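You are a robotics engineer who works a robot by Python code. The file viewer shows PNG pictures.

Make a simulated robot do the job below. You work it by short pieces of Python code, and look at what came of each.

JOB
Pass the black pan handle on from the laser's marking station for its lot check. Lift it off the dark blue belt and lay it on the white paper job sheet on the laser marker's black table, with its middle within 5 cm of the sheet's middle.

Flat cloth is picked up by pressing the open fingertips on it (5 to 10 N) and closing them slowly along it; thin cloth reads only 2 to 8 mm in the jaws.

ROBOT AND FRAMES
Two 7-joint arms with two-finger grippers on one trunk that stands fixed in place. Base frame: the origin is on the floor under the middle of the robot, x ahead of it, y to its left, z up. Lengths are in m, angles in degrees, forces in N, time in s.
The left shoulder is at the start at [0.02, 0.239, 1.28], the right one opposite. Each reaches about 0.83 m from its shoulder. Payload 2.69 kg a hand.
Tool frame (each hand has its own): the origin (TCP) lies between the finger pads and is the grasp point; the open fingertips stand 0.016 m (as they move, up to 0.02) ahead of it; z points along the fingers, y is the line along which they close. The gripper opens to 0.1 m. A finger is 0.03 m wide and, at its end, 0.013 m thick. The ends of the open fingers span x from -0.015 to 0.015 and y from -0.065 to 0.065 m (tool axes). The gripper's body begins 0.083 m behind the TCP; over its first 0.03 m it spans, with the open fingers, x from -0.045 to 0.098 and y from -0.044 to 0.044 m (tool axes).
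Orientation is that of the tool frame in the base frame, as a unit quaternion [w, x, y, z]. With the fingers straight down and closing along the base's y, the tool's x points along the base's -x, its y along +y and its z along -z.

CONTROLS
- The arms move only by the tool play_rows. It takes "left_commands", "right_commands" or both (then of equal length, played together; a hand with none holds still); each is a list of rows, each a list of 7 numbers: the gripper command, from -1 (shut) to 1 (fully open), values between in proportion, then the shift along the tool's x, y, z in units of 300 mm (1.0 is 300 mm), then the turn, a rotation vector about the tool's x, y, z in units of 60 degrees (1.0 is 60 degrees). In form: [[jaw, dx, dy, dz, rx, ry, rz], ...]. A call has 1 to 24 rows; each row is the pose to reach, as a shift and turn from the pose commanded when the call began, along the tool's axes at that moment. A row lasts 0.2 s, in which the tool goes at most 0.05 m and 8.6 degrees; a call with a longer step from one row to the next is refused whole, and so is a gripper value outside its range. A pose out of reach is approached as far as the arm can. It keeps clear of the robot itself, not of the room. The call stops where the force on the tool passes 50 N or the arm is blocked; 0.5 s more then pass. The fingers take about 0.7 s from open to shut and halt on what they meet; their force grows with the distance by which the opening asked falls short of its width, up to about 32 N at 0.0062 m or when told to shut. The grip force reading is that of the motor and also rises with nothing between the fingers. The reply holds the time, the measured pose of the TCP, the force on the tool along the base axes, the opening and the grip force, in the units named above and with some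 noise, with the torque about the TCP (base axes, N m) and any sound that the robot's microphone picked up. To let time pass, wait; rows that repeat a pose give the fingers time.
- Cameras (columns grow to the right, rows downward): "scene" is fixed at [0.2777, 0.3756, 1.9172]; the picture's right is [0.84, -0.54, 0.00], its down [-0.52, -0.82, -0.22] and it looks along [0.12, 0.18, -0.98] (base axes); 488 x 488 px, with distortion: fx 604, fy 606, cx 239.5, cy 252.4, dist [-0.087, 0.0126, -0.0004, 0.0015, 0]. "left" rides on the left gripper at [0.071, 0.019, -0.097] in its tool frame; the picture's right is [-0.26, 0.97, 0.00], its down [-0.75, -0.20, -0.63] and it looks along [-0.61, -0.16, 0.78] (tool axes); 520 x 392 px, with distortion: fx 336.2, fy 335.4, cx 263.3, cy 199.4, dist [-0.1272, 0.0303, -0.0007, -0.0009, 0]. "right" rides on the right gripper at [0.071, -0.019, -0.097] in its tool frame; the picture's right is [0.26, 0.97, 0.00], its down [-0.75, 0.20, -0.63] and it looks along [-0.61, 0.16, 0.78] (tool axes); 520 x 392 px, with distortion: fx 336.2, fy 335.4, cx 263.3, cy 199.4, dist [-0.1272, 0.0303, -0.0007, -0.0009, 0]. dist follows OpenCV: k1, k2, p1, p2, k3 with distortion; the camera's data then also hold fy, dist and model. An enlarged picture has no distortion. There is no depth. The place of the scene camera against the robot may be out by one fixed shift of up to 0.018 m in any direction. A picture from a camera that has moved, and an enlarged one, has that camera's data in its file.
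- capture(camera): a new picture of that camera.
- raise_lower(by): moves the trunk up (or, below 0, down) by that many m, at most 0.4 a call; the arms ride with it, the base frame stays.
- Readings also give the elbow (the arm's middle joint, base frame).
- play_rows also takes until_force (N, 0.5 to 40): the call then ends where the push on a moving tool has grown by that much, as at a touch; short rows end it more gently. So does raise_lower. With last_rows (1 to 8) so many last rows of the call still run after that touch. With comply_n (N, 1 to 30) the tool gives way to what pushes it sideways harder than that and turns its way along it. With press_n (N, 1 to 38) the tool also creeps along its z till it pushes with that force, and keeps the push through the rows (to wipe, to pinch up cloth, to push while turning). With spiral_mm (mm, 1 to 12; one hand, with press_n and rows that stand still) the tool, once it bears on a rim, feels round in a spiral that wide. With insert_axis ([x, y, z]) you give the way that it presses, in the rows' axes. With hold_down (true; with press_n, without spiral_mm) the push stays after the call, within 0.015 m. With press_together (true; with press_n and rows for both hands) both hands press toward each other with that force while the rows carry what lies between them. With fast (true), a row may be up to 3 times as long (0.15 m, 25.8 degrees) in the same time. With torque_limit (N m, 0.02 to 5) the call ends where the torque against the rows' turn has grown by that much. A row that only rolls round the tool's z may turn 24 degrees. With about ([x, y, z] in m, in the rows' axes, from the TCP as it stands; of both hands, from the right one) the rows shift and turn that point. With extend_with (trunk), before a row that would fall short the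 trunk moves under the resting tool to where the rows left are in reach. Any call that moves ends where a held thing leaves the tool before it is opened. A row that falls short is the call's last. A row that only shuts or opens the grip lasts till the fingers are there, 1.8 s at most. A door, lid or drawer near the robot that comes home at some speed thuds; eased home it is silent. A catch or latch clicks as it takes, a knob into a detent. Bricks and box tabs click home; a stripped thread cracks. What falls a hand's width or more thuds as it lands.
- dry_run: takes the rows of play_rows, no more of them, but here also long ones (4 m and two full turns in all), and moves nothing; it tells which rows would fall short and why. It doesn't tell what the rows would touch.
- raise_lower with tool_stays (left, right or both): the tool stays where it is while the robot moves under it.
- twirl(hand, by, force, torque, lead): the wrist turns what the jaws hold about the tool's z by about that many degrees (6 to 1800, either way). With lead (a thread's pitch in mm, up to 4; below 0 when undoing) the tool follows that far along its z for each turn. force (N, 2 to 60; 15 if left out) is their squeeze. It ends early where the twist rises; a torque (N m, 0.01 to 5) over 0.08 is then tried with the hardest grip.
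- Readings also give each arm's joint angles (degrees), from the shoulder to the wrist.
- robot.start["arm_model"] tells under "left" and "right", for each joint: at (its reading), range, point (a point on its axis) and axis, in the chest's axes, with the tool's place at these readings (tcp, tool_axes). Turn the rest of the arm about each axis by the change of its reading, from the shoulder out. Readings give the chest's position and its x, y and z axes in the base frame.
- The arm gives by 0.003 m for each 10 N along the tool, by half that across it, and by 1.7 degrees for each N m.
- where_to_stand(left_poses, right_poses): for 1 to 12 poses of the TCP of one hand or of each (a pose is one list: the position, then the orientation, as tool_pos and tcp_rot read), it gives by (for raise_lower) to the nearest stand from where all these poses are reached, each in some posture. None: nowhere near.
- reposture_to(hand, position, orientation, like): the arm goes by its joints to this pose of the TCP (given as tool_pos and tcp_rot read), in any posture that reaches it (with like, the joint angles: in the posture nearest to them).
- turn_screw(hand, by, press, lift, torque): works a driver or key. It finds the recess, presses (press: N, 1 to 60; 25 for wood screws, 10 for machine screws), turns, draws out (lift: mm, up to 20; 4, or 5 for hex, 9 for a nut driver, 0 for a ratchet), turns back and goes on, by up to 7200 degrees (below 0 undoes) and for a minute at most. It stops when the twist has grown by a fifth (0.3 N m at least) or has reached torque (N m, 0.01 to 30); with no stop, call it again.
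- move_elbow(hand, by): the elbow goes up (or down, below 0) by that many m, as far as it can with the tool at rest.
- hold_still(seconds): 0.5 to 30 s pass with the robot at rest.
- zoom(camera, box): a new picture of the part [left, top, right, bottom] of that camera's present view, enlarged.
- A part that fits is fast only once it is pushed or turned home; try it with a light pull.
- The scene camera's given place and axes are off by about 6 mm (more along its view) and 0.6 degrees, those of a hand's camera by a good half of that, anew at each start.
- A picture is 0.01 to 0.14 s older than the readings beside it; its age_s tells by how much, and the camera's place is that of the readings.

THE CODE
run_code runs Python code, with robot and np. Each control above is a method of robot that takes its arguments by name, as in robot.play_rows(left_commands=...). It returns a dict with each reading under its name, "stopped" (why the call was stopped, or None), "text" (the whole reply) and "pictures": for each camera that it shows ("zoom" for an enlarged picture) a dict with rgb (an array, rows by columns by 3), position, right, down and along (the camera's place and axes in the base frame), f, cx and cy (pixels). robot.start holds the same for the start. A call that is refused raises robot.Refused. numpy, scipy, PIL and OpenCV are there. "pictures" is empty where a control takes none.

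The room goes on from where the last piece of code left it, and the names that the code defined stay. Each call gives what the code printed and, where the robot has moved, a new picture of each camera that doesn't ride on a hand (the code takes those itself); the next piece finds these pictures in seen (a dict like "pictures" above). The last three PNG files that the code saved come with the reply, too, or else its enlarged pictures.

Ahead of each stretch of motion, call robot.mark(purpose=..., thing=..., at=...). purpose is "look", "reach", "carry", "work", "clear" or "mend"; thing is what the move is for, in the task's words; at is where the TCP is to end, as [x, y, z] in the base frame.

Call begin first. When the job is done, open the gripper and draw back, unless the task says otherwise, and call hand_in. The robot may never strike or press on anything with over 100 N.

Request:
begin()

```text
The code runs in /workdir/runs/start0.
time_s: 0.0
left_tool_pos: [0.3676, 0.4632, 1.14]
left_tcp_rot: [0.0, 0.0, 1.0, -0.002]
left_contact_force: [-0.7, -0.5, 0.6]
left_ft_torque: [-0.01, 0.02, -0.02]
left_opening: 0.0999
left_grasp_force: 0.0
left_joint angles: [159.0, 18.2, -29.4, 110.8, -5.6, -41.5, -29.7]
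left_elbow: [0.1519, 0.3519, 1.5516]
right_tool_pos: [0.3604, 0.0598, 1.2303]
right_tcp_rot: [0.0, 0.0, 1.0, -0.002]
right_contact_force: [-0.6, 1.3, 0.4]
right_ft_torque: [0.01, 0.0, 0.01]
right_opening: 0.1
right_grasp_force: 0.1
right_joint angles: [132.8, 2.5, 73.1, 94.6, 131.9, 76.1, -99.7]
right_elbow: [0.2644, -0.2277, 1.4952]
trunk travel left (down, up): [-0.507, 0.183]
chest position: [0.0219, 0.0005, 1.28]
chest axes: [[0.9999, -0.0001, -0.0172], [0.0001, 1.0, -0.0001], [0.0172, 0.0001, 0.9999]]
at 0 s; pictures: scene
```

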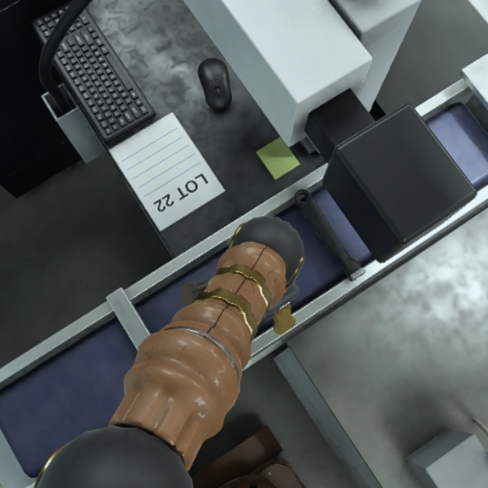

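```python
print(robot.start.keys())
from PIL import Image
import cv2
def save(p,name,scale=1):
    im=Image.fromarray(p['rgb'])
    if scale!=1: im=im.resize((int(im.width*scale),int(im.height*scale)),Image.LANCZOS)
    im.save(name)
S=robot.capture(camera='scene')['pictures']['scene']
L=robot.capture(camera='left')['pictures']['left']
R=robot.capture(camera='right')['pictures']['right']
for p in (S,L,R): print({k:v for k,v in p.items() if k!='rgb'})
save(S,'s.png',2);save(L,'l.png',2);save(R,'r.png',2)
print(robot.start['arm_model'])
```

```text
dict_keys(['stopped', 'text', 'time_s', 'left_tool_pos', 'left_tcp_rot', 'left_contact_force', 'left_ft_torque', 'left_opening', 'left_grasp_force', 'left_joint angles', 'left_elbow', 'right_tool_pos', 'right_tcp_rot', 'right_contact_force', 'right_ft_torque', 'right_opening', 'right_grasp_force', 'right_joint angles', 'right_elbow', 'trunk travel left (down, up)', 'chest position', 'chest axes', 'pictures', 'arm_model'])
{'position': array([0.2777, 0.3756, 1.9172]), 'right': array([ 0.8438, -0.5366,  0.    ]), 'down': array([-0.5236, -0.8234, -0.2186]), 'along': array([ 0.1173,  0.1845, -0.9758]), 'f': 604.0, 'cx': 239.5, 'cy': 252.4, 'fy': 606.0, 'dist': array([-0.087 ,  0.0126, -0.0004,  0.0015,  0.    ]), 'model': 'radial', 'age_s': 0.108}
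{'position': array([0.2958, 0.4829, 1.239 ]), 'right': array([ 0.2582,  0.9661, -0.0052]), 'down': array([ 0.7511, -0.1974,  0.6299]), 'along': array([ 0.6075, -0.1666, -0.7766]), 'f': 336.2, 'cx': 263.3, 'cy': 199.4, 'fy': 335.4, 'dist': array([-0.1272,  0.0303, -0.0007, -0.0009,  0.    ]), 'model': 'radial', 'age_s': 0.102}
{'position': array([0.2896, 0.0413, 1.3279]), 'right': array([-0.2596,  0.9658, -0.0029]), 'down': array([0.7511, 0.2037, 0.628 ]), 'along': array([ 0.6071,  0.1609, -0.7782]), 'f': 336.2, 'cx': 263.3, 'cy': 199.4, 'fy': 335.4, 'dist': array([-0.1272,  0.0303, -0.0007, -0.0009,  0.    ]), 'model': 'radial', 'age_s': 0.105}
{'left': {'at': [159.04, 18.19, -29.42, 110.81, -5.64, -41.48, -29.7], 'range': [[-66.0, 170.0], [-23.0, 147.0], [-147.0, 147.0], [2.0, 144.0], [-164.0, 164.0], [-115.0, 115.0], [-172.0, 172.0]], 'point': [[-0.0021, 0.1697, 0.0004], [-0.0021, 0.2387, 0.0004], [0.0293, 0.2689, 0.0868], [0.1252, 0.3532, 0.2752], [0.1995, 0.3977, 0.2258], [0.3211, 0.4635, 0.078], [0.323, 0.4633, 0.023]], 'axis': [[0.0, -1.0, -0.0001], [-0.9398, 0.0, 0.3416], [-0.3245, -0.3122, -0.8929], [-0.5546, 0.8275, -0.0877], [-0.601, -0.3254, 0.7301], [0.4953, -0.8685, 0.0207], [-0.0347, 0.004, 0.9994]], 'slides': [False, False, False, False, False, False, False], 'tcp': [0.3282, 0.4627, -0.1269], 'tool_axes': [[-0.9994, -0.0003, -0.0347], [-0.0001, 1.0, -0.004], [0.0347, -0.004, -0.9994]]}, 'right': {'at': [132.78, 2.48, 73.11, 94.62, 131.93, 76.14, -99.71], 'range': [[-66.0, 170.0], [-23.0, 147.0], [-147.0, 147.0], [2.0, 144.0], [-164.0, 164.0], [-115.0, 115.0], [-172.0, 172.0]], 'point': [[-0.0021, -0.1699, 0.0004], [-0.0021, -0.2389, 0.0004], [0.0677, -0.2431, 0.0672], [0.2373, -0.2246, 0.2179], [0.2755, -0.1325, 0.2153], [0.3104, 0.061, 0.1675], [0.3123, 0.0609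, 0.1126]], 'axis': [[0.0, -1.0, -0.0001], [0.6918, 0.0, -0.7221], [0.7214, -0.0434, 0.6911], [-0.6529, 0.2902, 0.6997], [0.1721, 0.9564, -0.2361], [-0.985, 0.1689, -0.034], [0.0341, -0.0024, -0.9994]], 'slides': [False, False, False, False, False, False, False], 'tcp': [0.3174, 0.0605, -0.0373], 'tool_axes': [[-0.9994, 0.0003, -0.0341], [0.0003, 1.0, -0.0023], [0.0341, -0.0024, -0.9994]]}}
at 0 s; pictures: s.png, l.png, r.png
```

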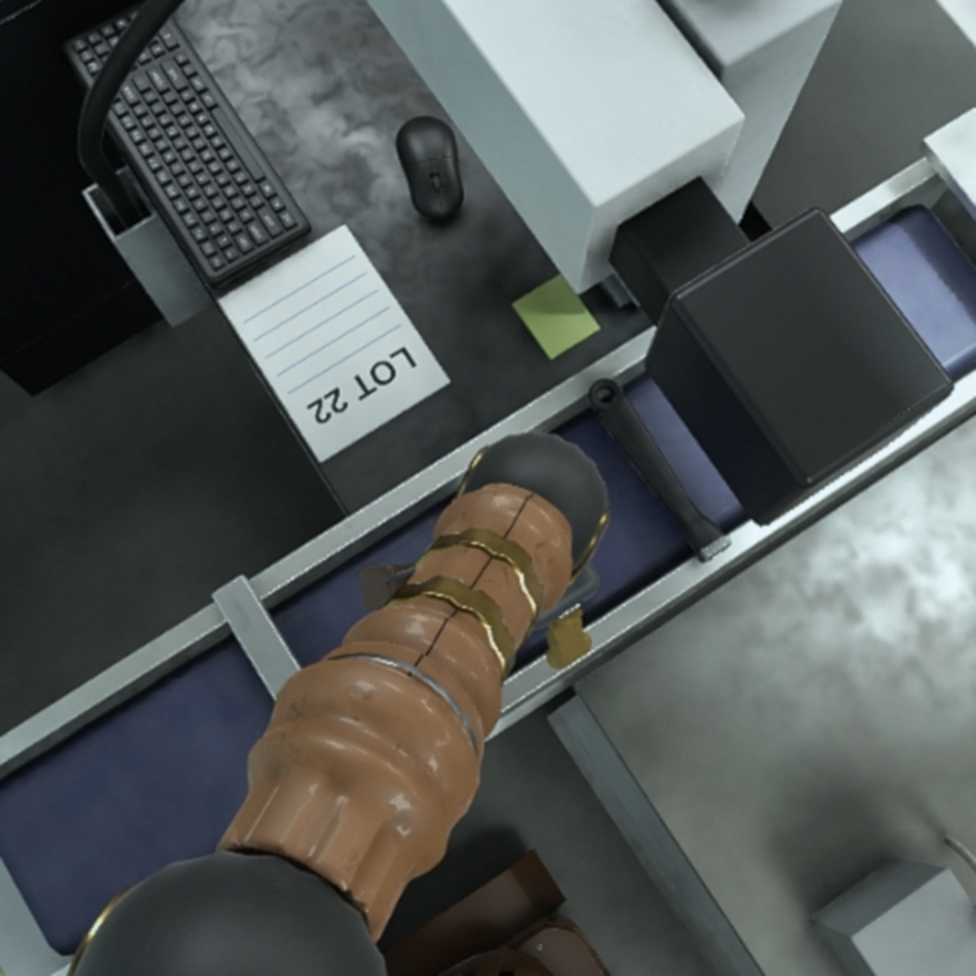

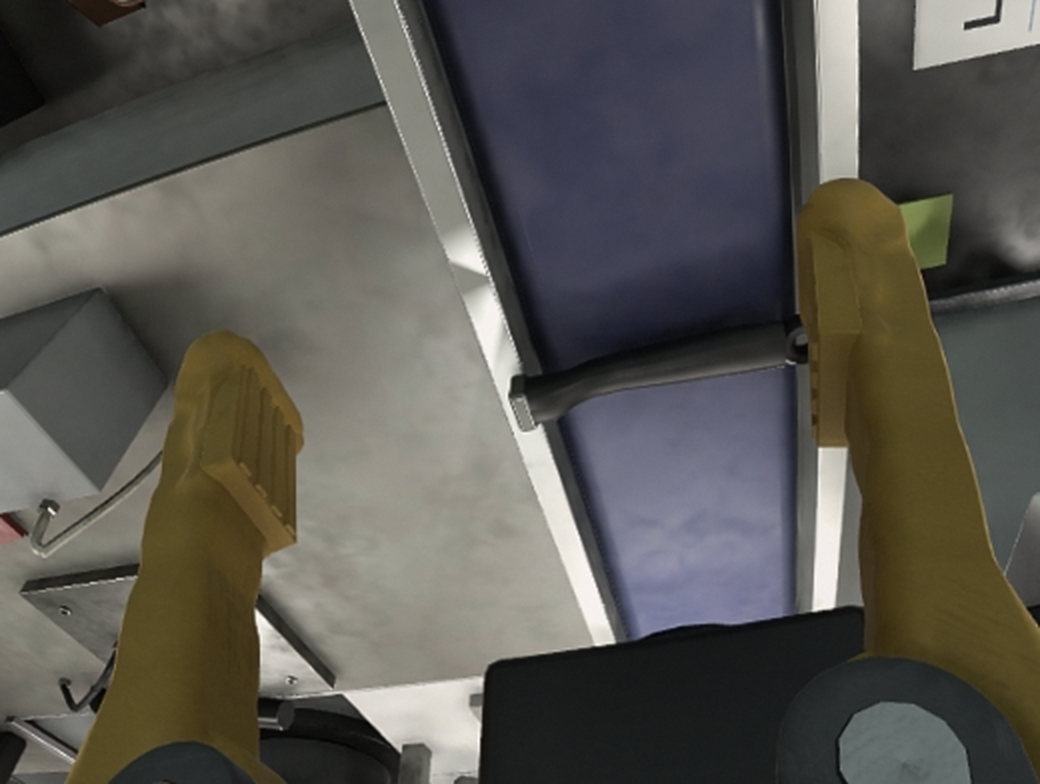

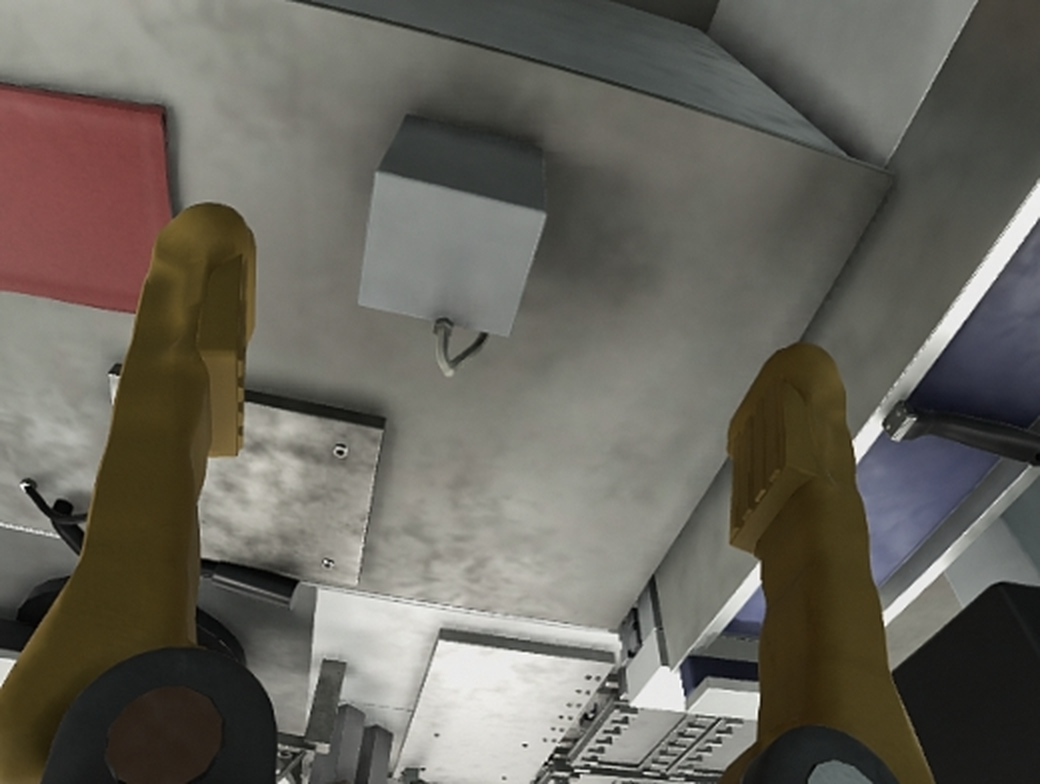

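```python
ZS=robot.zoom(camera='scene',box=[270,170,390,290])['pictures']['zoom']
ZL=robot.zoom(camera='left',box=[240,120,420,255])['pictures']['zoom']
ZR=robot.zoom(camera='right',box=[400,160,520,250])['pictures']['zoom']
for p in (ZS,ZL,ZR): print(p['rgb'].shape,{k:v for k,v in p.items() if k!='rgb'})
def saveg(p,name,scale=2,g=0.6):
    a=(255*(p['rgb']/255.)**g).astype(np.uint8)
    im=Image.fromarray(a)
    im=im.resize((int(im.width*scale),int(im.height*scale)),Image.LANCZOS); im.save(name)
saveg(ZS,'s.png');saveg(ZL,'l.png');saveg(ZR,'r.png')
```

```text
(488, 488, 3) {'position': array([0.2777, 0.3756, 1.9172]), 'right': array([ 0.8438, -0.5366,  0.    ]), 'down': array([-0.5236, -0.8234, -0.2186]), 'along': array([ 0.1173,  0.1845, -0.9758]), 'f': 2437.7, 'cx': -123.1, 'cy': 334.4, 'age_s': 0.108}
(392, 520, 3) {'position': array([0.2958, 0.4829, 1.239 ]), 'right': array([ 0.2582,  0.9661, -0.0052]), 'down': array([ 0.7511, -0.1974,  0.6299]), 'along': array([ 0.6075, -0.1666, -0.7766]), 'f': 940.0, 'cx': 65.5, 'cy': 230.3, 'age_s': 0.102}
(392, 520, 3) {'position': array([0.2896, 0.0413, 1.3279]), 'right': array([-0.2596,  0.9658, -0.0029]), 'down': array([0.7511, 0.2037, 0.628 ]), 'along': array([ 0.6071,  0.1609, -0.7782]), 'f': 1261.6, 'cx': -524.6, 'cy': 172.0, 'age_s': 0.105}
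at 0 s; pictures: s.png, l.png, r.png
```

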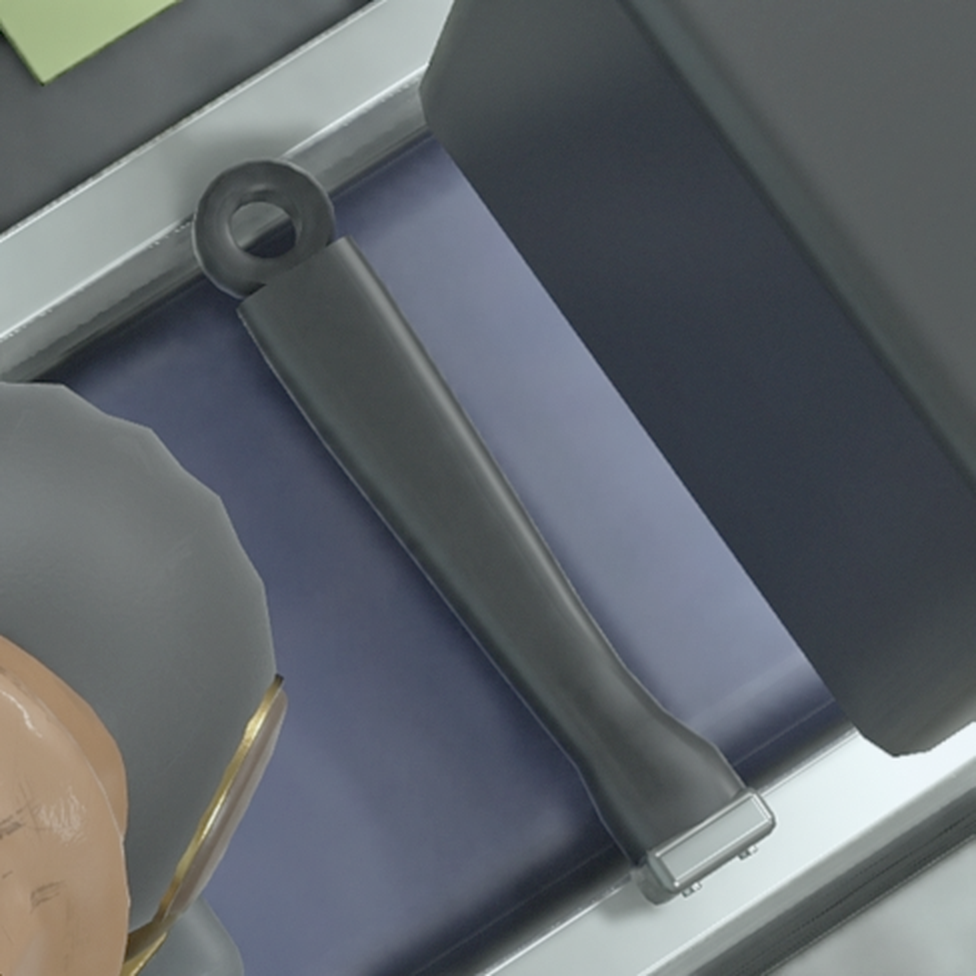

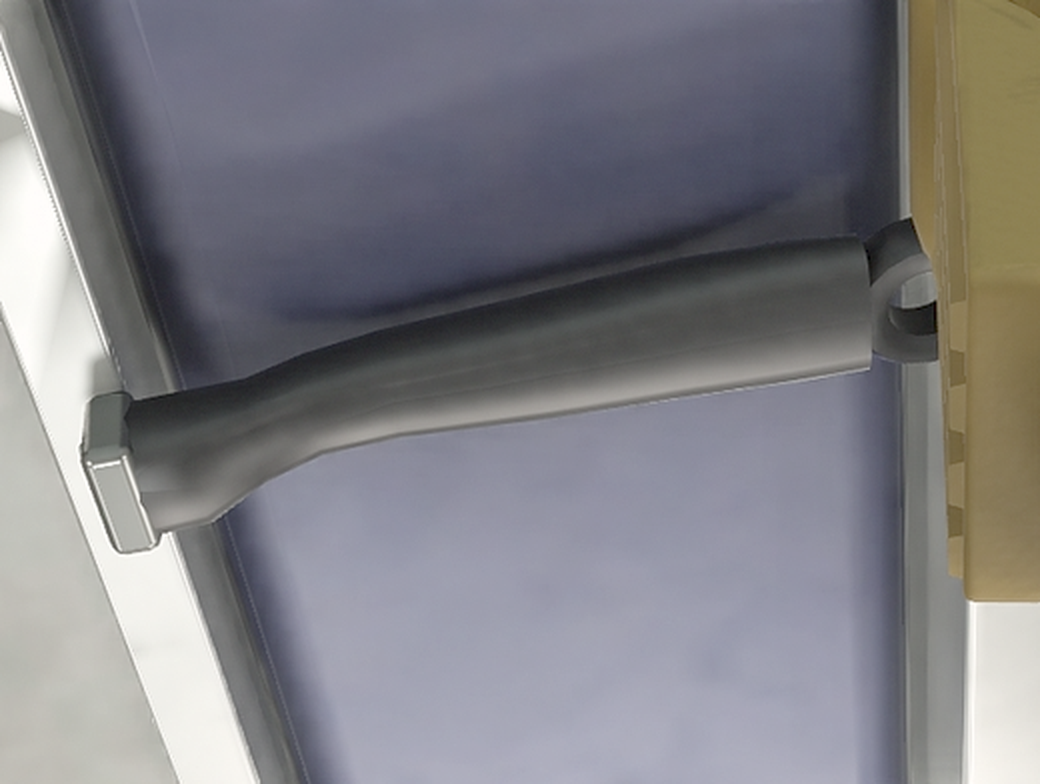

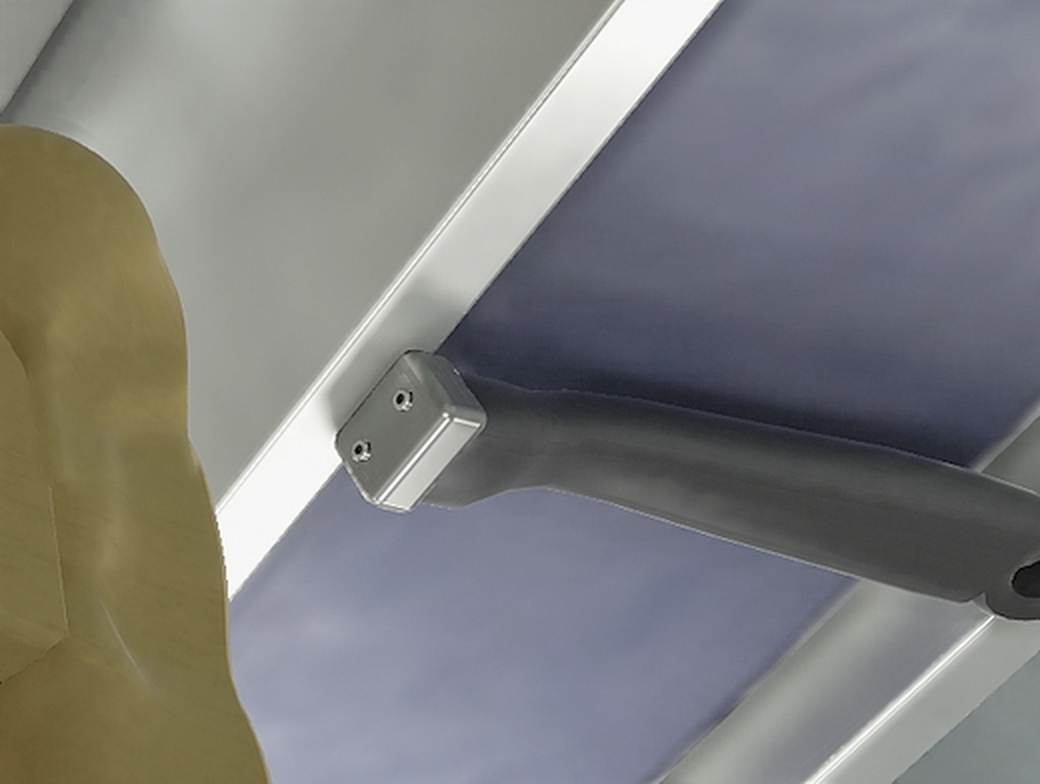

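```python
def ray(p,u,v,s=1):
    u=(u+0.5)/s-0.5; v=(v+0.5)/s-0.5
    if 'dist' in p:
        K=np.array([[p['f'],0,p['cx']],[0,p['fy'],p['cy']],[0,0,1]])
        x,y=cv2.undistortPoints(np.array([[[u,v]]],float),K,np.array(p['dist']))[0,0]
    else:
        x=(u-p['cx'])/p['f'];y=(v-p['cy'])/p['f']
    d=x*np.array(p['right'])+y*np.array(p['down'])+np.array(p['along'])
    return np.array(p['position']),d/np.linalg.norm(d)
def tri(*rs):
    A=np.zeros((3,3));b=np.zeros(3)
    for o,d in rs:
        M=np.eye(3)-np.outer(d,d);A+=M;b+=M@o
    X=np.linalg.solve(A,b)
    return X.round(4),[round(float(np.linalg.norm(np.cross(X-o,d))),4) for o,d in rs]
def onz(r,z):
    o,d=r;return (o+d*(z-o[2])/d[2]).round(4)
def proj(p,X,s=1):
    d=np.array(X)-p['position'];x=d@p['right']/(d@p['along']);y=d@p['down']/(d@p['along'])
    if 'dist' in p:
        k1,k2,p1,p2,k3=p['dist'];r=x*x+y*y;q=1+k1*r+k2*r*r
        x,y=x*q+2*p1*x*y+p2*(r+2*x*x),y*q+p1*(r+2*y*y)+2*p2*x*y
    return ((p['f']*x+p['cx']+.5)*s-.5,(p.get('fy',p['f'])*y+p['cy']+.5)*s-.5)
a,b,c=ray(ZS,715,840,2),ray(ZL,122,503,2),ray(ZR,430,462,2)
print('cap',tri(a,b,c),tri(a,b),tri(b,c),tri(a,c))
a,b,c=ray(ZS,265,222,2),ray(ZL,925,310,2),ray(ZR,1040,578,2)
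print('ring',tri(a,b,c),tri(a,b),tri(b,c),tri(a,c))
print('sheet corner',tri(ray(S,451,381,2),ray(L,914,69,2)))
print('note corner',tri(ray(S,512,304,2),ray(L,953,195,2)))
print('laser bottom corner near-right',tri(ray(S,762,524,2),ray(L,488,663,2),ray(R,995,583,2)))
print('laser bottom corner near-left',tri(ray(S,645,365,2),ray(L,862,606,2)))
Z1=robot.zoom(camera='scene',box=[90,90,330,260])['pictures']['zoom']
Z2=robot.zoom(camera='scene',box=[280,70,488,280])['pictures']['zoom']
Z3=robot.zoom(camera='left',box=[380,0,520,170])['pictures']['zoom']
saveg(Z1,'s.png');saveg(Z2,'l.png');saveg(Z3,'r.png')
```

```text
cap (array([0.5395, 0.4194, 0.9434]), [0.0057, 0.0052, 0.0014]) (array([0.5365, 0.4202, 0.9481]), [0.0052, 0.0052]) (array([0.5373, 0.4152, 0.9457]), [0.0015, 0.0015]) (array([0.5433, 0.4249, 0.9371]), [0.0013, 0.0013])
ring (array([0.5425, 0.5828, 0.928 ]), [0.0043, 0.0034, 0.0024]) (array([0.5404, 0.5825, 0.9296]), [0.0037, 0.0037]) (array([0.5421, 0.5791, 0.93  ]), [0.0015, 0.0015]) (array([0.5436, 0.5863, 0.9259]), [0.0028, 0.0028])
sheet corner (array([0.4646, 0.7263, 0.7329]), [0.0011, 0.0011])
note corner (array([0.5592, 0.7542, 0.7561]), [0.0012, 0.0012])
laser bottom corner near-right (array([0.5337, 0.4076, 1.0996]), [0.0063, 0.0051, 0.0019])
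laser bottom corner near-left (array([0.53  , 0.5503, 1.1022]), [0.0022, 0.0022])
at 0 s; pictures: s.png, l.png, r.png
```

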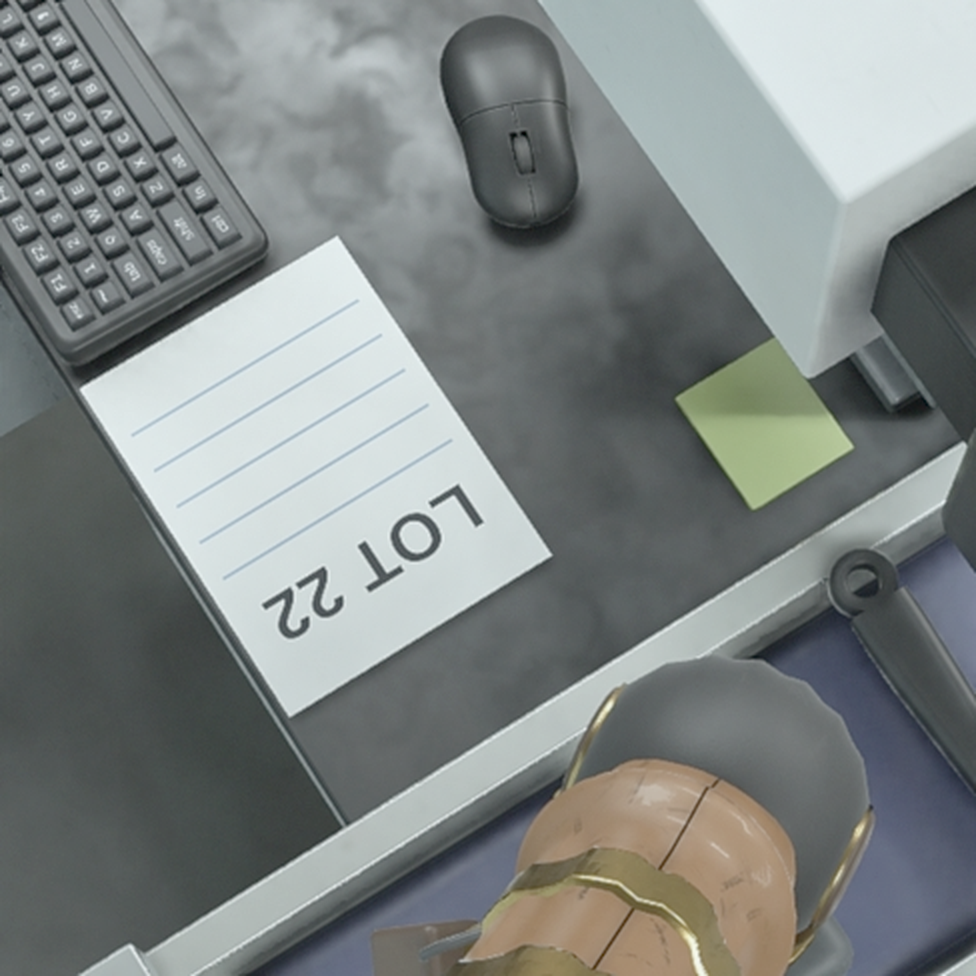

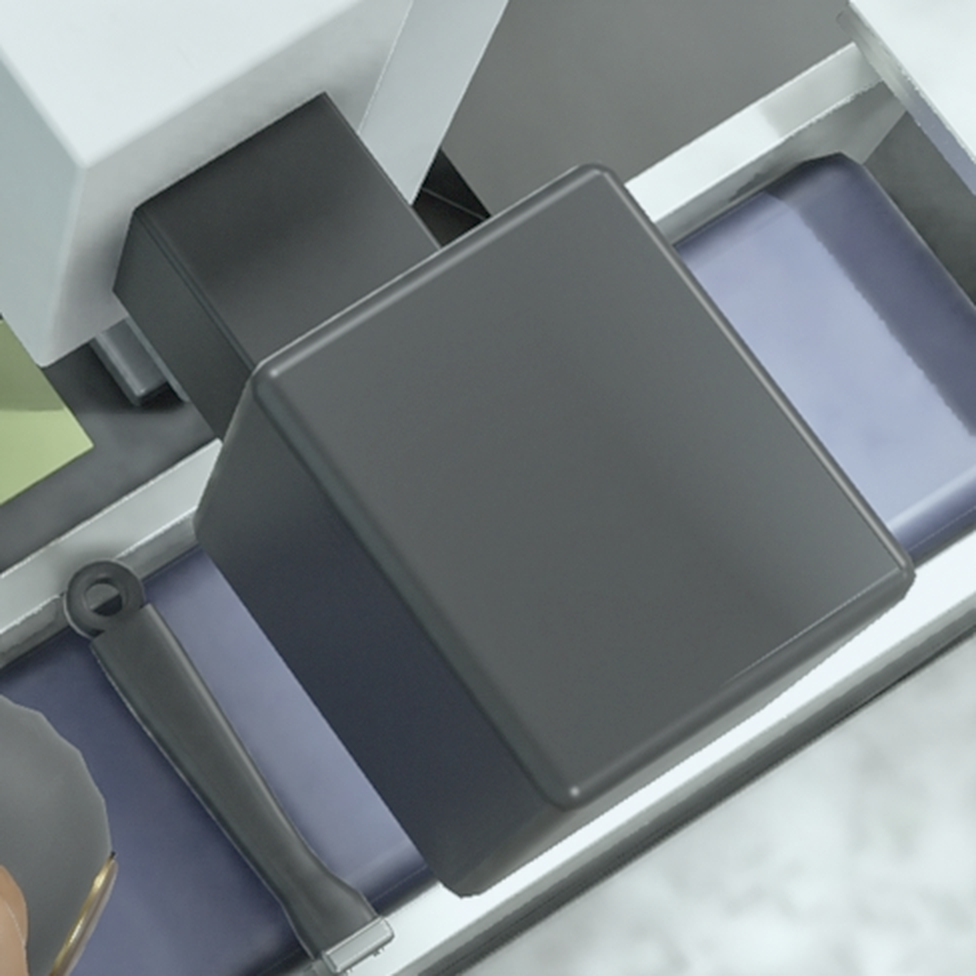

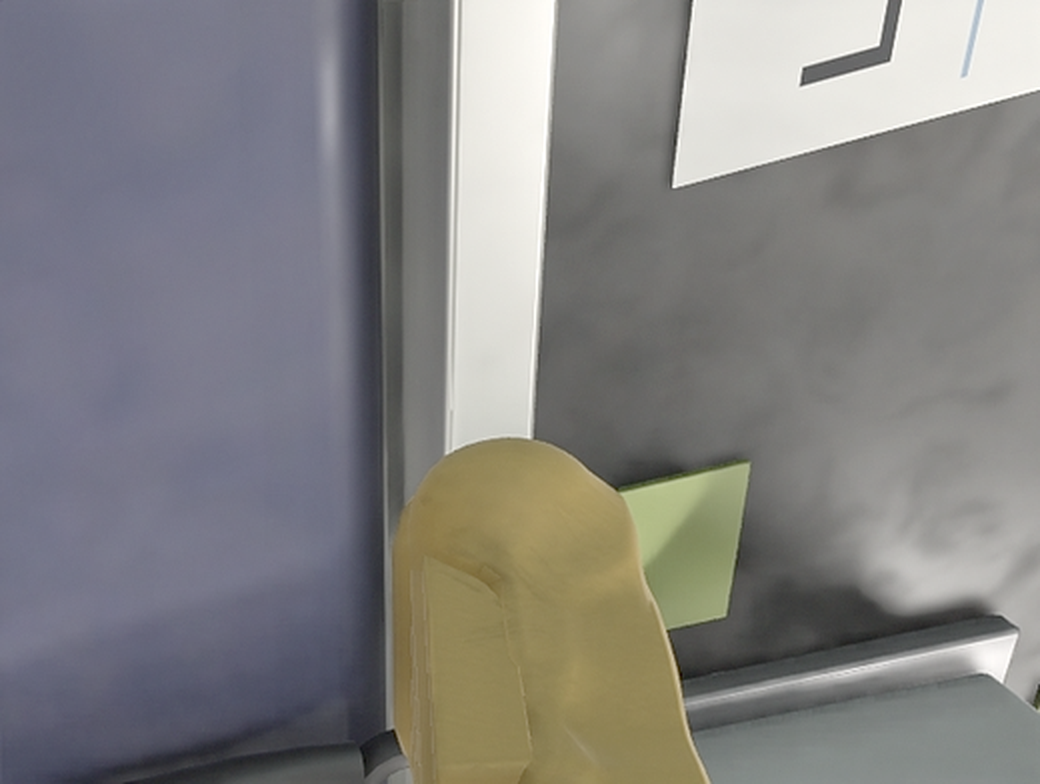

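```python
cs=[(552,555),(337,236),(81,388),(291,716)]
for z in (0.72,0.735,0.75,0.77):
    P=np.array([onz(ray(Z1,u,v,2),z) for u,v in cs]);print(z,P.mean(0).round(4),[round(np.linalg.norm(P[i]-P[i-1]),4) for i in range(4)])
print(P)
print('sheet corner',tri(ray(Z1,552,555,2),ray(Z3,673,188,2)))
print('L corner',tri(ray(Z1,461,485,2),ray(Z3,891,61,2)))
print('line end',tri(ray(Z1,452,440,2),ray(Z3,965,77,2)))
print('note',tri(ray(Z1,676,398,2),ray(Z3,750,463,2)))
# rail edges: intersect planes from 2 cameras
def plane(p,a,b,s=2):
    o,d1=ray(p,*a,s);_,d2=ray(p,*b,s);n=np.cross(d1,d2);n/=np.linalg.norm(n);return n,n@o
def line_at_x(pls,x):
    A=np.array([n[1:] for n,_ in pls]);b=np.array([c-n[0]*x for n,c in pls]);return np.linalg.lstsq(A,b,rcond=None)[0].round(4)
far_out=[plane(Z1,(345,826),(962,443)),plane(Z3,(556,0),(533,440))]
print('far rail outer',line_at_x(far_out,0.35),line_at_x(far_out,0.55))
far_out=[plane(ZR,(850,783),(1039,625)),plane(Z3,(556,0),(533,440))]
print('far rail outer LR',line_at_x(far_out,0.55))
near_out=[plane(ZL,(0,320),(177,783)),plane(ZR,(215,512),(617,0))]
print('near rail outer LR',line_at_x(near_out,0.5),line_at_x(near_out,0.6))
near_in=[plane(ZL,(0,35),(268,783)),plane(ZR,(230,598),(720,0))]
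print('near rail inner LR',line_at_x(near_in,0.5),line_at_x(near_in,0.6))
Z4=robot.zoom(camera='scene',box=[0,250,200,488])['pictures']['zoom']
Z5=robot.zoom(camera='scene',box=[0,0,220,220])['pictures']['zoom']
saveg(Z4,'s.png');saveg(Z5,'l.png')
```

```text
0.72 [0.387 0.834 0.72 ] [np.float64(0.1578), np.float64(0.2124), np.float64(0.1579), np.float64(0.212)]
0.735 [0.3856 0.8282 0.735 ] [np.float64(0.1559), np.float64(0.2097), np.float64(0.1559), np.float64(0.2093)]
0.75 [0.3843 0.8225 0.75  ] [np.float64(0.1539), np.float64(0.207), np.float64(0.1539), np.float64(0.2067)]
0.77 [0.3824 0.8148 0.77  ] [np.float64(0.1512), np.float64(0.2035), np.float64(0.1513), np.float64(0.2031)]
[[0.4589 0.7139 0.77  ]
 [0.4572 0.9174 0.77  ]
 [0.3059 0.9156 0.77  ]
 [0.3077 0.7125 0.77  ]]
sheet corner (array([0.4633, 0.7236, 0.7388]), [0.0007, 0.0007])
L corner (array([0.4405, 0.7769, 0.7515]), [0.0026, 0.0026])
line end (array([0.4497, 0.7988, 0.7536]), [0.0019, 0.0019])
note (array([0.5598, 0.7547, 0.7549]), [0.001, 0.001])
far rail outer [0.623  0.8891] [0.6245 0.8882]
far rail outer LR [0.6141 0.9142]
near rail outer LR [0.3995 0.9258] [0.3999 0.9259]
near rail inner LR [0.419  0.9242] [0.4205 0.9229]
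at 0 s; pictures: s.png, l.png
```

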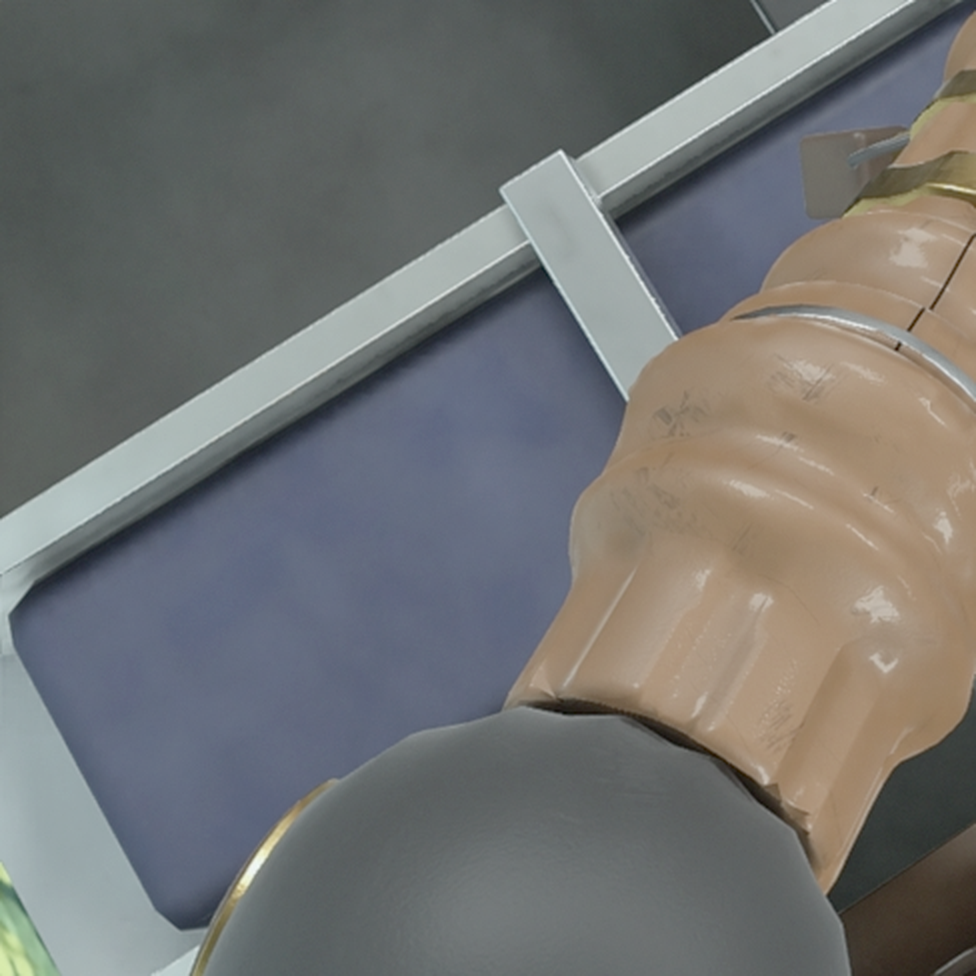

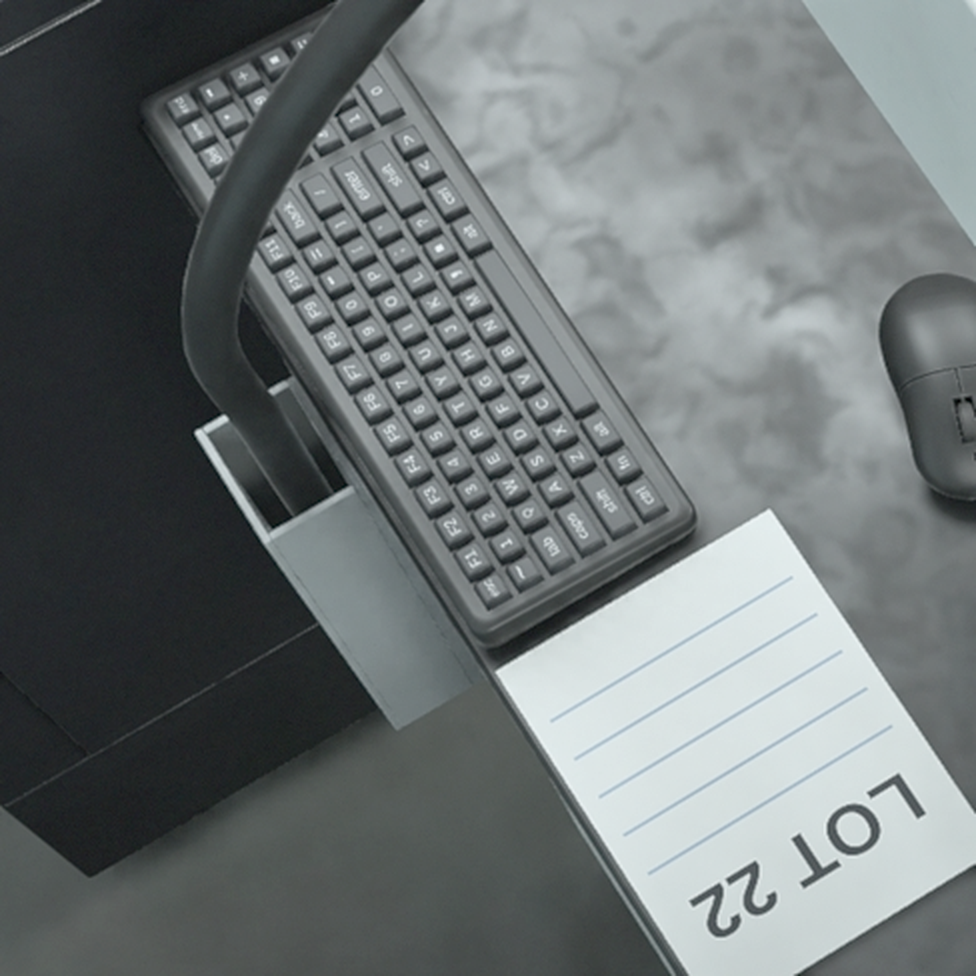

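```python
def onx(r,x):
    o,d=r;return (o+d*(x-o[0])/d[0]).round(4)
for (u,v1,v2) in [(180,390,528),(260,374,487),(330,348,453),(400,325,435),(500,301,422),(600,276,409),(700,252,395),(800,238,380),(865,238,369)]:
    r1=ray(ZL,u-0.15*(v2-v1)/2,v1,2);r2=ray(ZL,u+0.15*(v2-v1)/2,v2,2)
    C=onx(ray(ZL,u,(v1+v2)/2,2),0.539);w=np.arccos(r1[1]@r2[1])*np.linalg.norm(C-r1[0]);print(C,round(w,4))
for a,b in [((240,305),(347,238)),((318,440),(435,368)),((420,565),(515,502)),((510,685),(588,630)),((560,748),(632,690)),((620,850),(725,770))]:
    A=onz(ray(ZS,*a,2),0.922);B=onz(ray(ZS,*b,2),0.922);print((A+B)/2,np.linalg.norm(A-B).round(4))
print('ends',onz(ray(ZS,228,170,2),0.928),onz(ray(ZS,725,860,2),0.943))
print('white body',onz(ray(S,582,294,2),1.09),onz(ray(S,594,207,2),1.25))
print('crossbar',onz(ray(Z4,500,190,2),0.935),onz(ray(Z4,562,151,2),0.935))
print('holder',onz(ray(Z5,398,728,2),0.6),onz(ray(Z5,270,540,2),0.8))
from scipy.spatial.transform import Rotation as Rot
def quat(Rm):
    q=Rot.from_matrix(Rm).as_quat();return [q[3],q[0],q[1],q[2]]
def rotm(q): return Rot.from_quat([q[1],q[2],q[3],q[0]]).as_matrix()
def ori(th,ph,cam=1,yaw=0):
    # cam=+1: tool x (camera) toward +y
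    R0=np.array([[0,cam,0],[cam,0,0],[0,0,-1]],float).T
    return Rot.from_euler('z',yaw,degrees=True).as_matrix()@Rot.from_euler('y',-th,degrees=True).as_matrix()@Rot.from_euler('x',ph,degrees=True).as_matrix()@R0
print(ori(28,20).round(2),np.linalg.det(ori(28,20)))
for cam in (1,-1):
  for ph in (0,10,20,30):
    g=[0.54,0.49,0.922]+quat(ori(28,ph,cam));p=[0.383,0.805,0.76]+quat(ori(28,ph,cam))
    print(cam,ph,robot.where_to_stand(left_poses=[g])['text'],'|',robot.where_to_stand(left_poses=[p])['text'])
```

```text
[0.539  0.4268 0.9307] 0.0294
[0.539  0.4443 0.9266] 0.0241
[0.539  0.4597 0.9214] 0.0225
[0.539  0.4749 0.9193] 0.0235
[0.539 0.496 0.92 ] 0.0256
[0.539  0.5166 0.9206] 0.0278
[0.539  0.5369 0.9211] 0.0296
[0.539  0.5564 0.9231] 0.0291
[0.539  0.5684 0.9256] 0.0265
[0.5409 0.5754 0.922 ] 0.0276
[0.5394  0.54165 0.922  ] 0.0298
[0.53975 0.5079  0.922  ] 0.0245
[0.53905 0.47665 0.922  ] 0.0205
[0.53985 0.46055 0.922  ] 0.0198
[0.54235 0.4361  0.922  ] 0.0282
ends [0.5401 0.6004 0.928 ] [0.5398 0.4206 0.943 ]
white body [0.5253 0.6251 1.09  ] [0.5146 0.6197 1.25  ]
crossbar [0.1693 0.6155 0.935 ] [0.1989 0.6159 0.935 ]
holder [0.2488 0.9956 0.6   ] [0.2483 1.0144 0.8   ]
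[[-0.16  0.88  0.44]
 [ 0.94  0.    0.34]
 [ 0.3   0.47 -0.83]] 0.9999999999999999
1 0 by: -0.1 | by: None
1 10 by: -0.1 | by: None
1 20 by: 0.0 | by: -0.3
1 30 by: 0.0 | by: -0.3
-1 0 by: -0.1 | by: None
-1 10 by: -0.1 | by: None
-1 20 by: 0.0 | by: -0.3
-1 30 by: 0.0 | by: -0.3
at 0 s; pictures: scene
```

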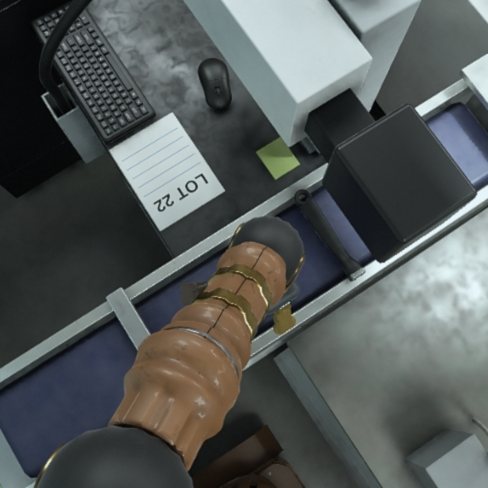

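```python
be=[plane(ZR,(657,783),(1039,405)),plane(ZL,(897,0),(905,783))]
print('belt far edge',line_at_x(be,0.5),line_at_x(be,0.6))
ri=[plane(ZR,(808,783),(992,617)),plane(Z3,(457,0),(449,440))]
print('far rail inner top',line_at_x(ri,0.5),line_at_x(ri,0.6))
Z6=robot.zoom(camera='right',box=[380,250,520,392])['pictures']['zoom']
Z7=robot.zoom(camera='left',box=[220,260,460,392])['pictures']['zoom']
Z8=robot.zoom(camera='left',box=[40,150,200,300])['pictures']['zoom']
saveg(Z6,'s.png',g=0.5);saveg(Z7,'l.png',g=0.5);saveg(Z8,'r.png',g=0.8)
print('table corner', tri(ray(S,578,693,2),ray(L,385,100,2)), 'box', tri(ray(S,815,915,2),ray(L,102,289,2),ray(R,544,149,2)), tri(ray(L,8,390,2),ray(R,546,212,2),ray(S,850,937,2)))
```

```text
belt far edge [0.5836 0.8973] [0.5829 0.8993]
far rail inner top [0.5917 0.9214] [0.592  0.9205]
table corner (array([0.3772, 0.3859, 0.8677]), [0.0099, 0.0099]) box (array([0.4552, 0.1015, 0.7993]), [0.0122, 0.0089, 0.0041]) (array([0.4527, 0.1016, 0.9259]), [0.0063, 0.0052, 0.0099])
at 0 s; pictures: s.png, l.png, r.png
```

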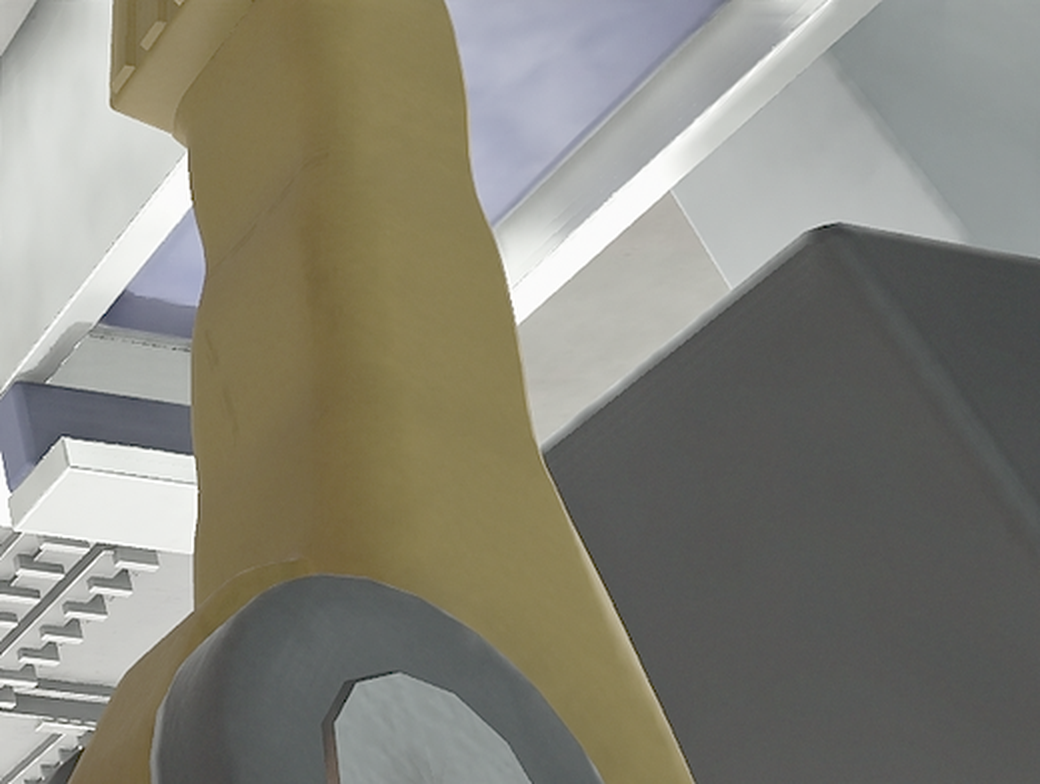

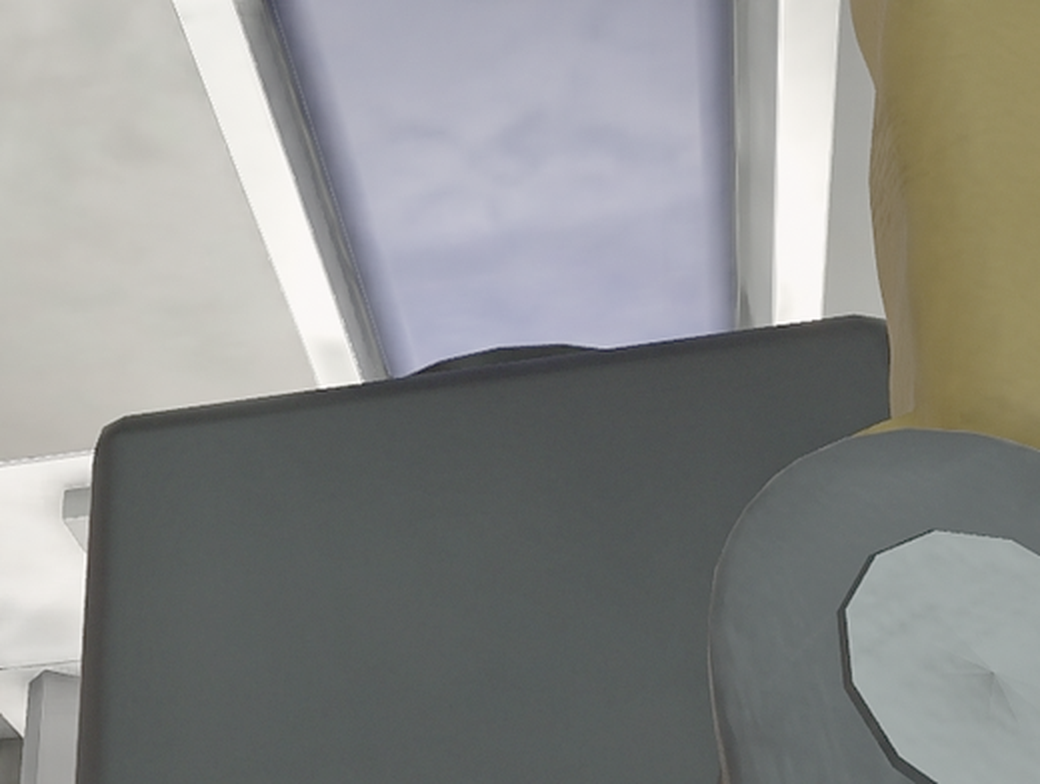

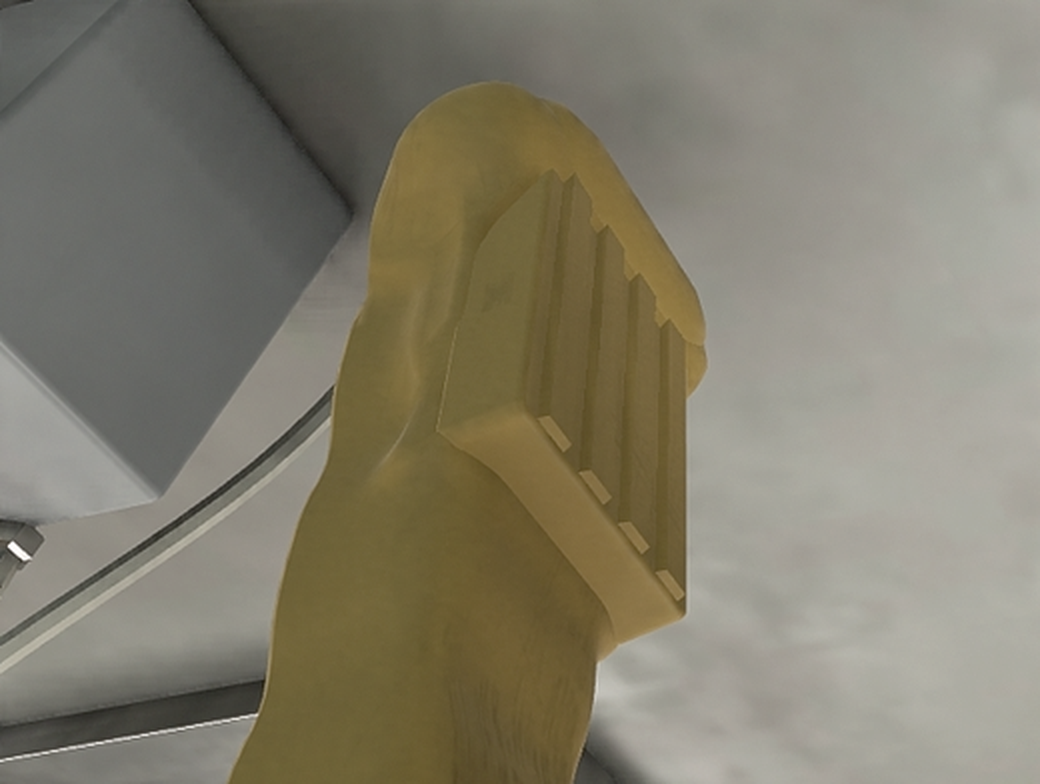

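```python
st=robot.start
R_now=rotm(st['left_tcp_rot']);p_now=np.array(st['left_tool_pos'])
def tool_pt(r,y,Rm,p):
    o=Rm.T@(r[0]-p);d=Rm.T@r[1];return (o+d*(y-o[1])/d[1]).round(4)
for uv in [(553,170),(685,340),(685,612),(525,405),(560,105),(703,330)]: print(uv,tool_pt(ray(Z8,*uv,2),-0.05,R_now,p_now))
AM=st['arm_model']['left']
def fk(q,cp,ca):
    Rm=np.eye(3);t=np.zeros(3);pts=[]
    for i in range(7):
        p=np.array(AM['point'][i]);a=np.array(AM['axis'][i]);a=a/np.linalg.norm(a)
        pts.append(Rm@p+t)
        Ri=Rot.from_rotvec(a*np.radians(q[i]-AM['at'][i])).as_matrix()
        t=t+Rm@(p-Ri@p);Rm=Rm@Ri
    C=np.array(ca).T
    pts.append(Rm@np.array(AM['tcp'])+t)
    return np.array(pts)@C.T+cp, C@Rm@np.array(AM['tool_axes']).T
cp0=np.array(st['chest position']);ca0=st['chest axes']
print(fk(st['left_joint angles'],cp0,ca0))
for th,ph,yaw in [(25,10,0),(25,10,20),(25,15,0),(25,15,10),(25,15,20),(25,20,0),(25,20,10),(20,20,0),(15,20,0),(10,25,0)]:
    out=[]
    for xy in [(0.383,0.81),(0.378,0.80),(0.373,0.79)]:
        out.append(robot.where_to_stand(left_poses=[[*xy,0.772]+quat(ori(th,ph,-1,yaw))])['text'])
    print(th,ph,yaw,out)
```

```text
(553, 170) [ 0.016  -0.05   -0.0003]
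(685, 340) [-0.0035 -0.05    0.0019]
(685, 612) [-0.0148 -0.05   -0.0175]
(525, 405) [ 0.0085 -0.05   -0.0178]
(560, 105) [ 0.0184 -0.05    0.0049]
(703, 330) [-0.0051 -0.05    0.0048]
(array([[0.01982406, 0.17020025, 1.28041911],
       [0.01983096, 0.23920025, 1.28041221],
       [0.05277495, 0.26942179, 1.36623257],
       [0.15204509, 0.35375909, 1.55287363],
       [0.22548027, 0.39822022, 1.50215529],
       [0.34448125, 0.46393778, 1.35220692],
       [0.34540645, 0.46369008, 1.29717944],
       [0.34794966, 0.46296008, 1.14720422]]), array([[-9.99905816e-01, -3.50250930e-04,  1.69868866e-02],
       [-4.95850867e-04,  9.99996107e-01, -4.86674363e-03],
       [-1.69857367e-02, -4.86606651e-03, -9.99902039e-01]]))
25 10 0 ['by: None', 'by: None', 'by: -0.3']
25 10 20 ['by: -0.3', 'by: -0.3', 'by: -0.3']
25 15 0 ['by: -0.3', 'by: -0.3', 'by: -0.3']
25 15 10 ['by: -0.3', 'by: -0.3', 'by: -0.3']
25 15 20 ['by: -0.3', 'by: -0.3', 'by: -0.3']
25 20 0 ['by: -0.3', 'by: -0.3', 'by: -0.3']
25 20 10 ['by: -0.3', 'by: -0.3', 'by: -0.3']
20 20 0 ['by: -0.3', 'by: -0.3', 'by: -0.3']
15 20 0 ['by: -0.3', 'by: -0.3', 'by: -0.3']
10 25 0 ['by: -0.3', 'by: -0.3', 'by: -0.3']
at 0 s; pictures: scene
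```

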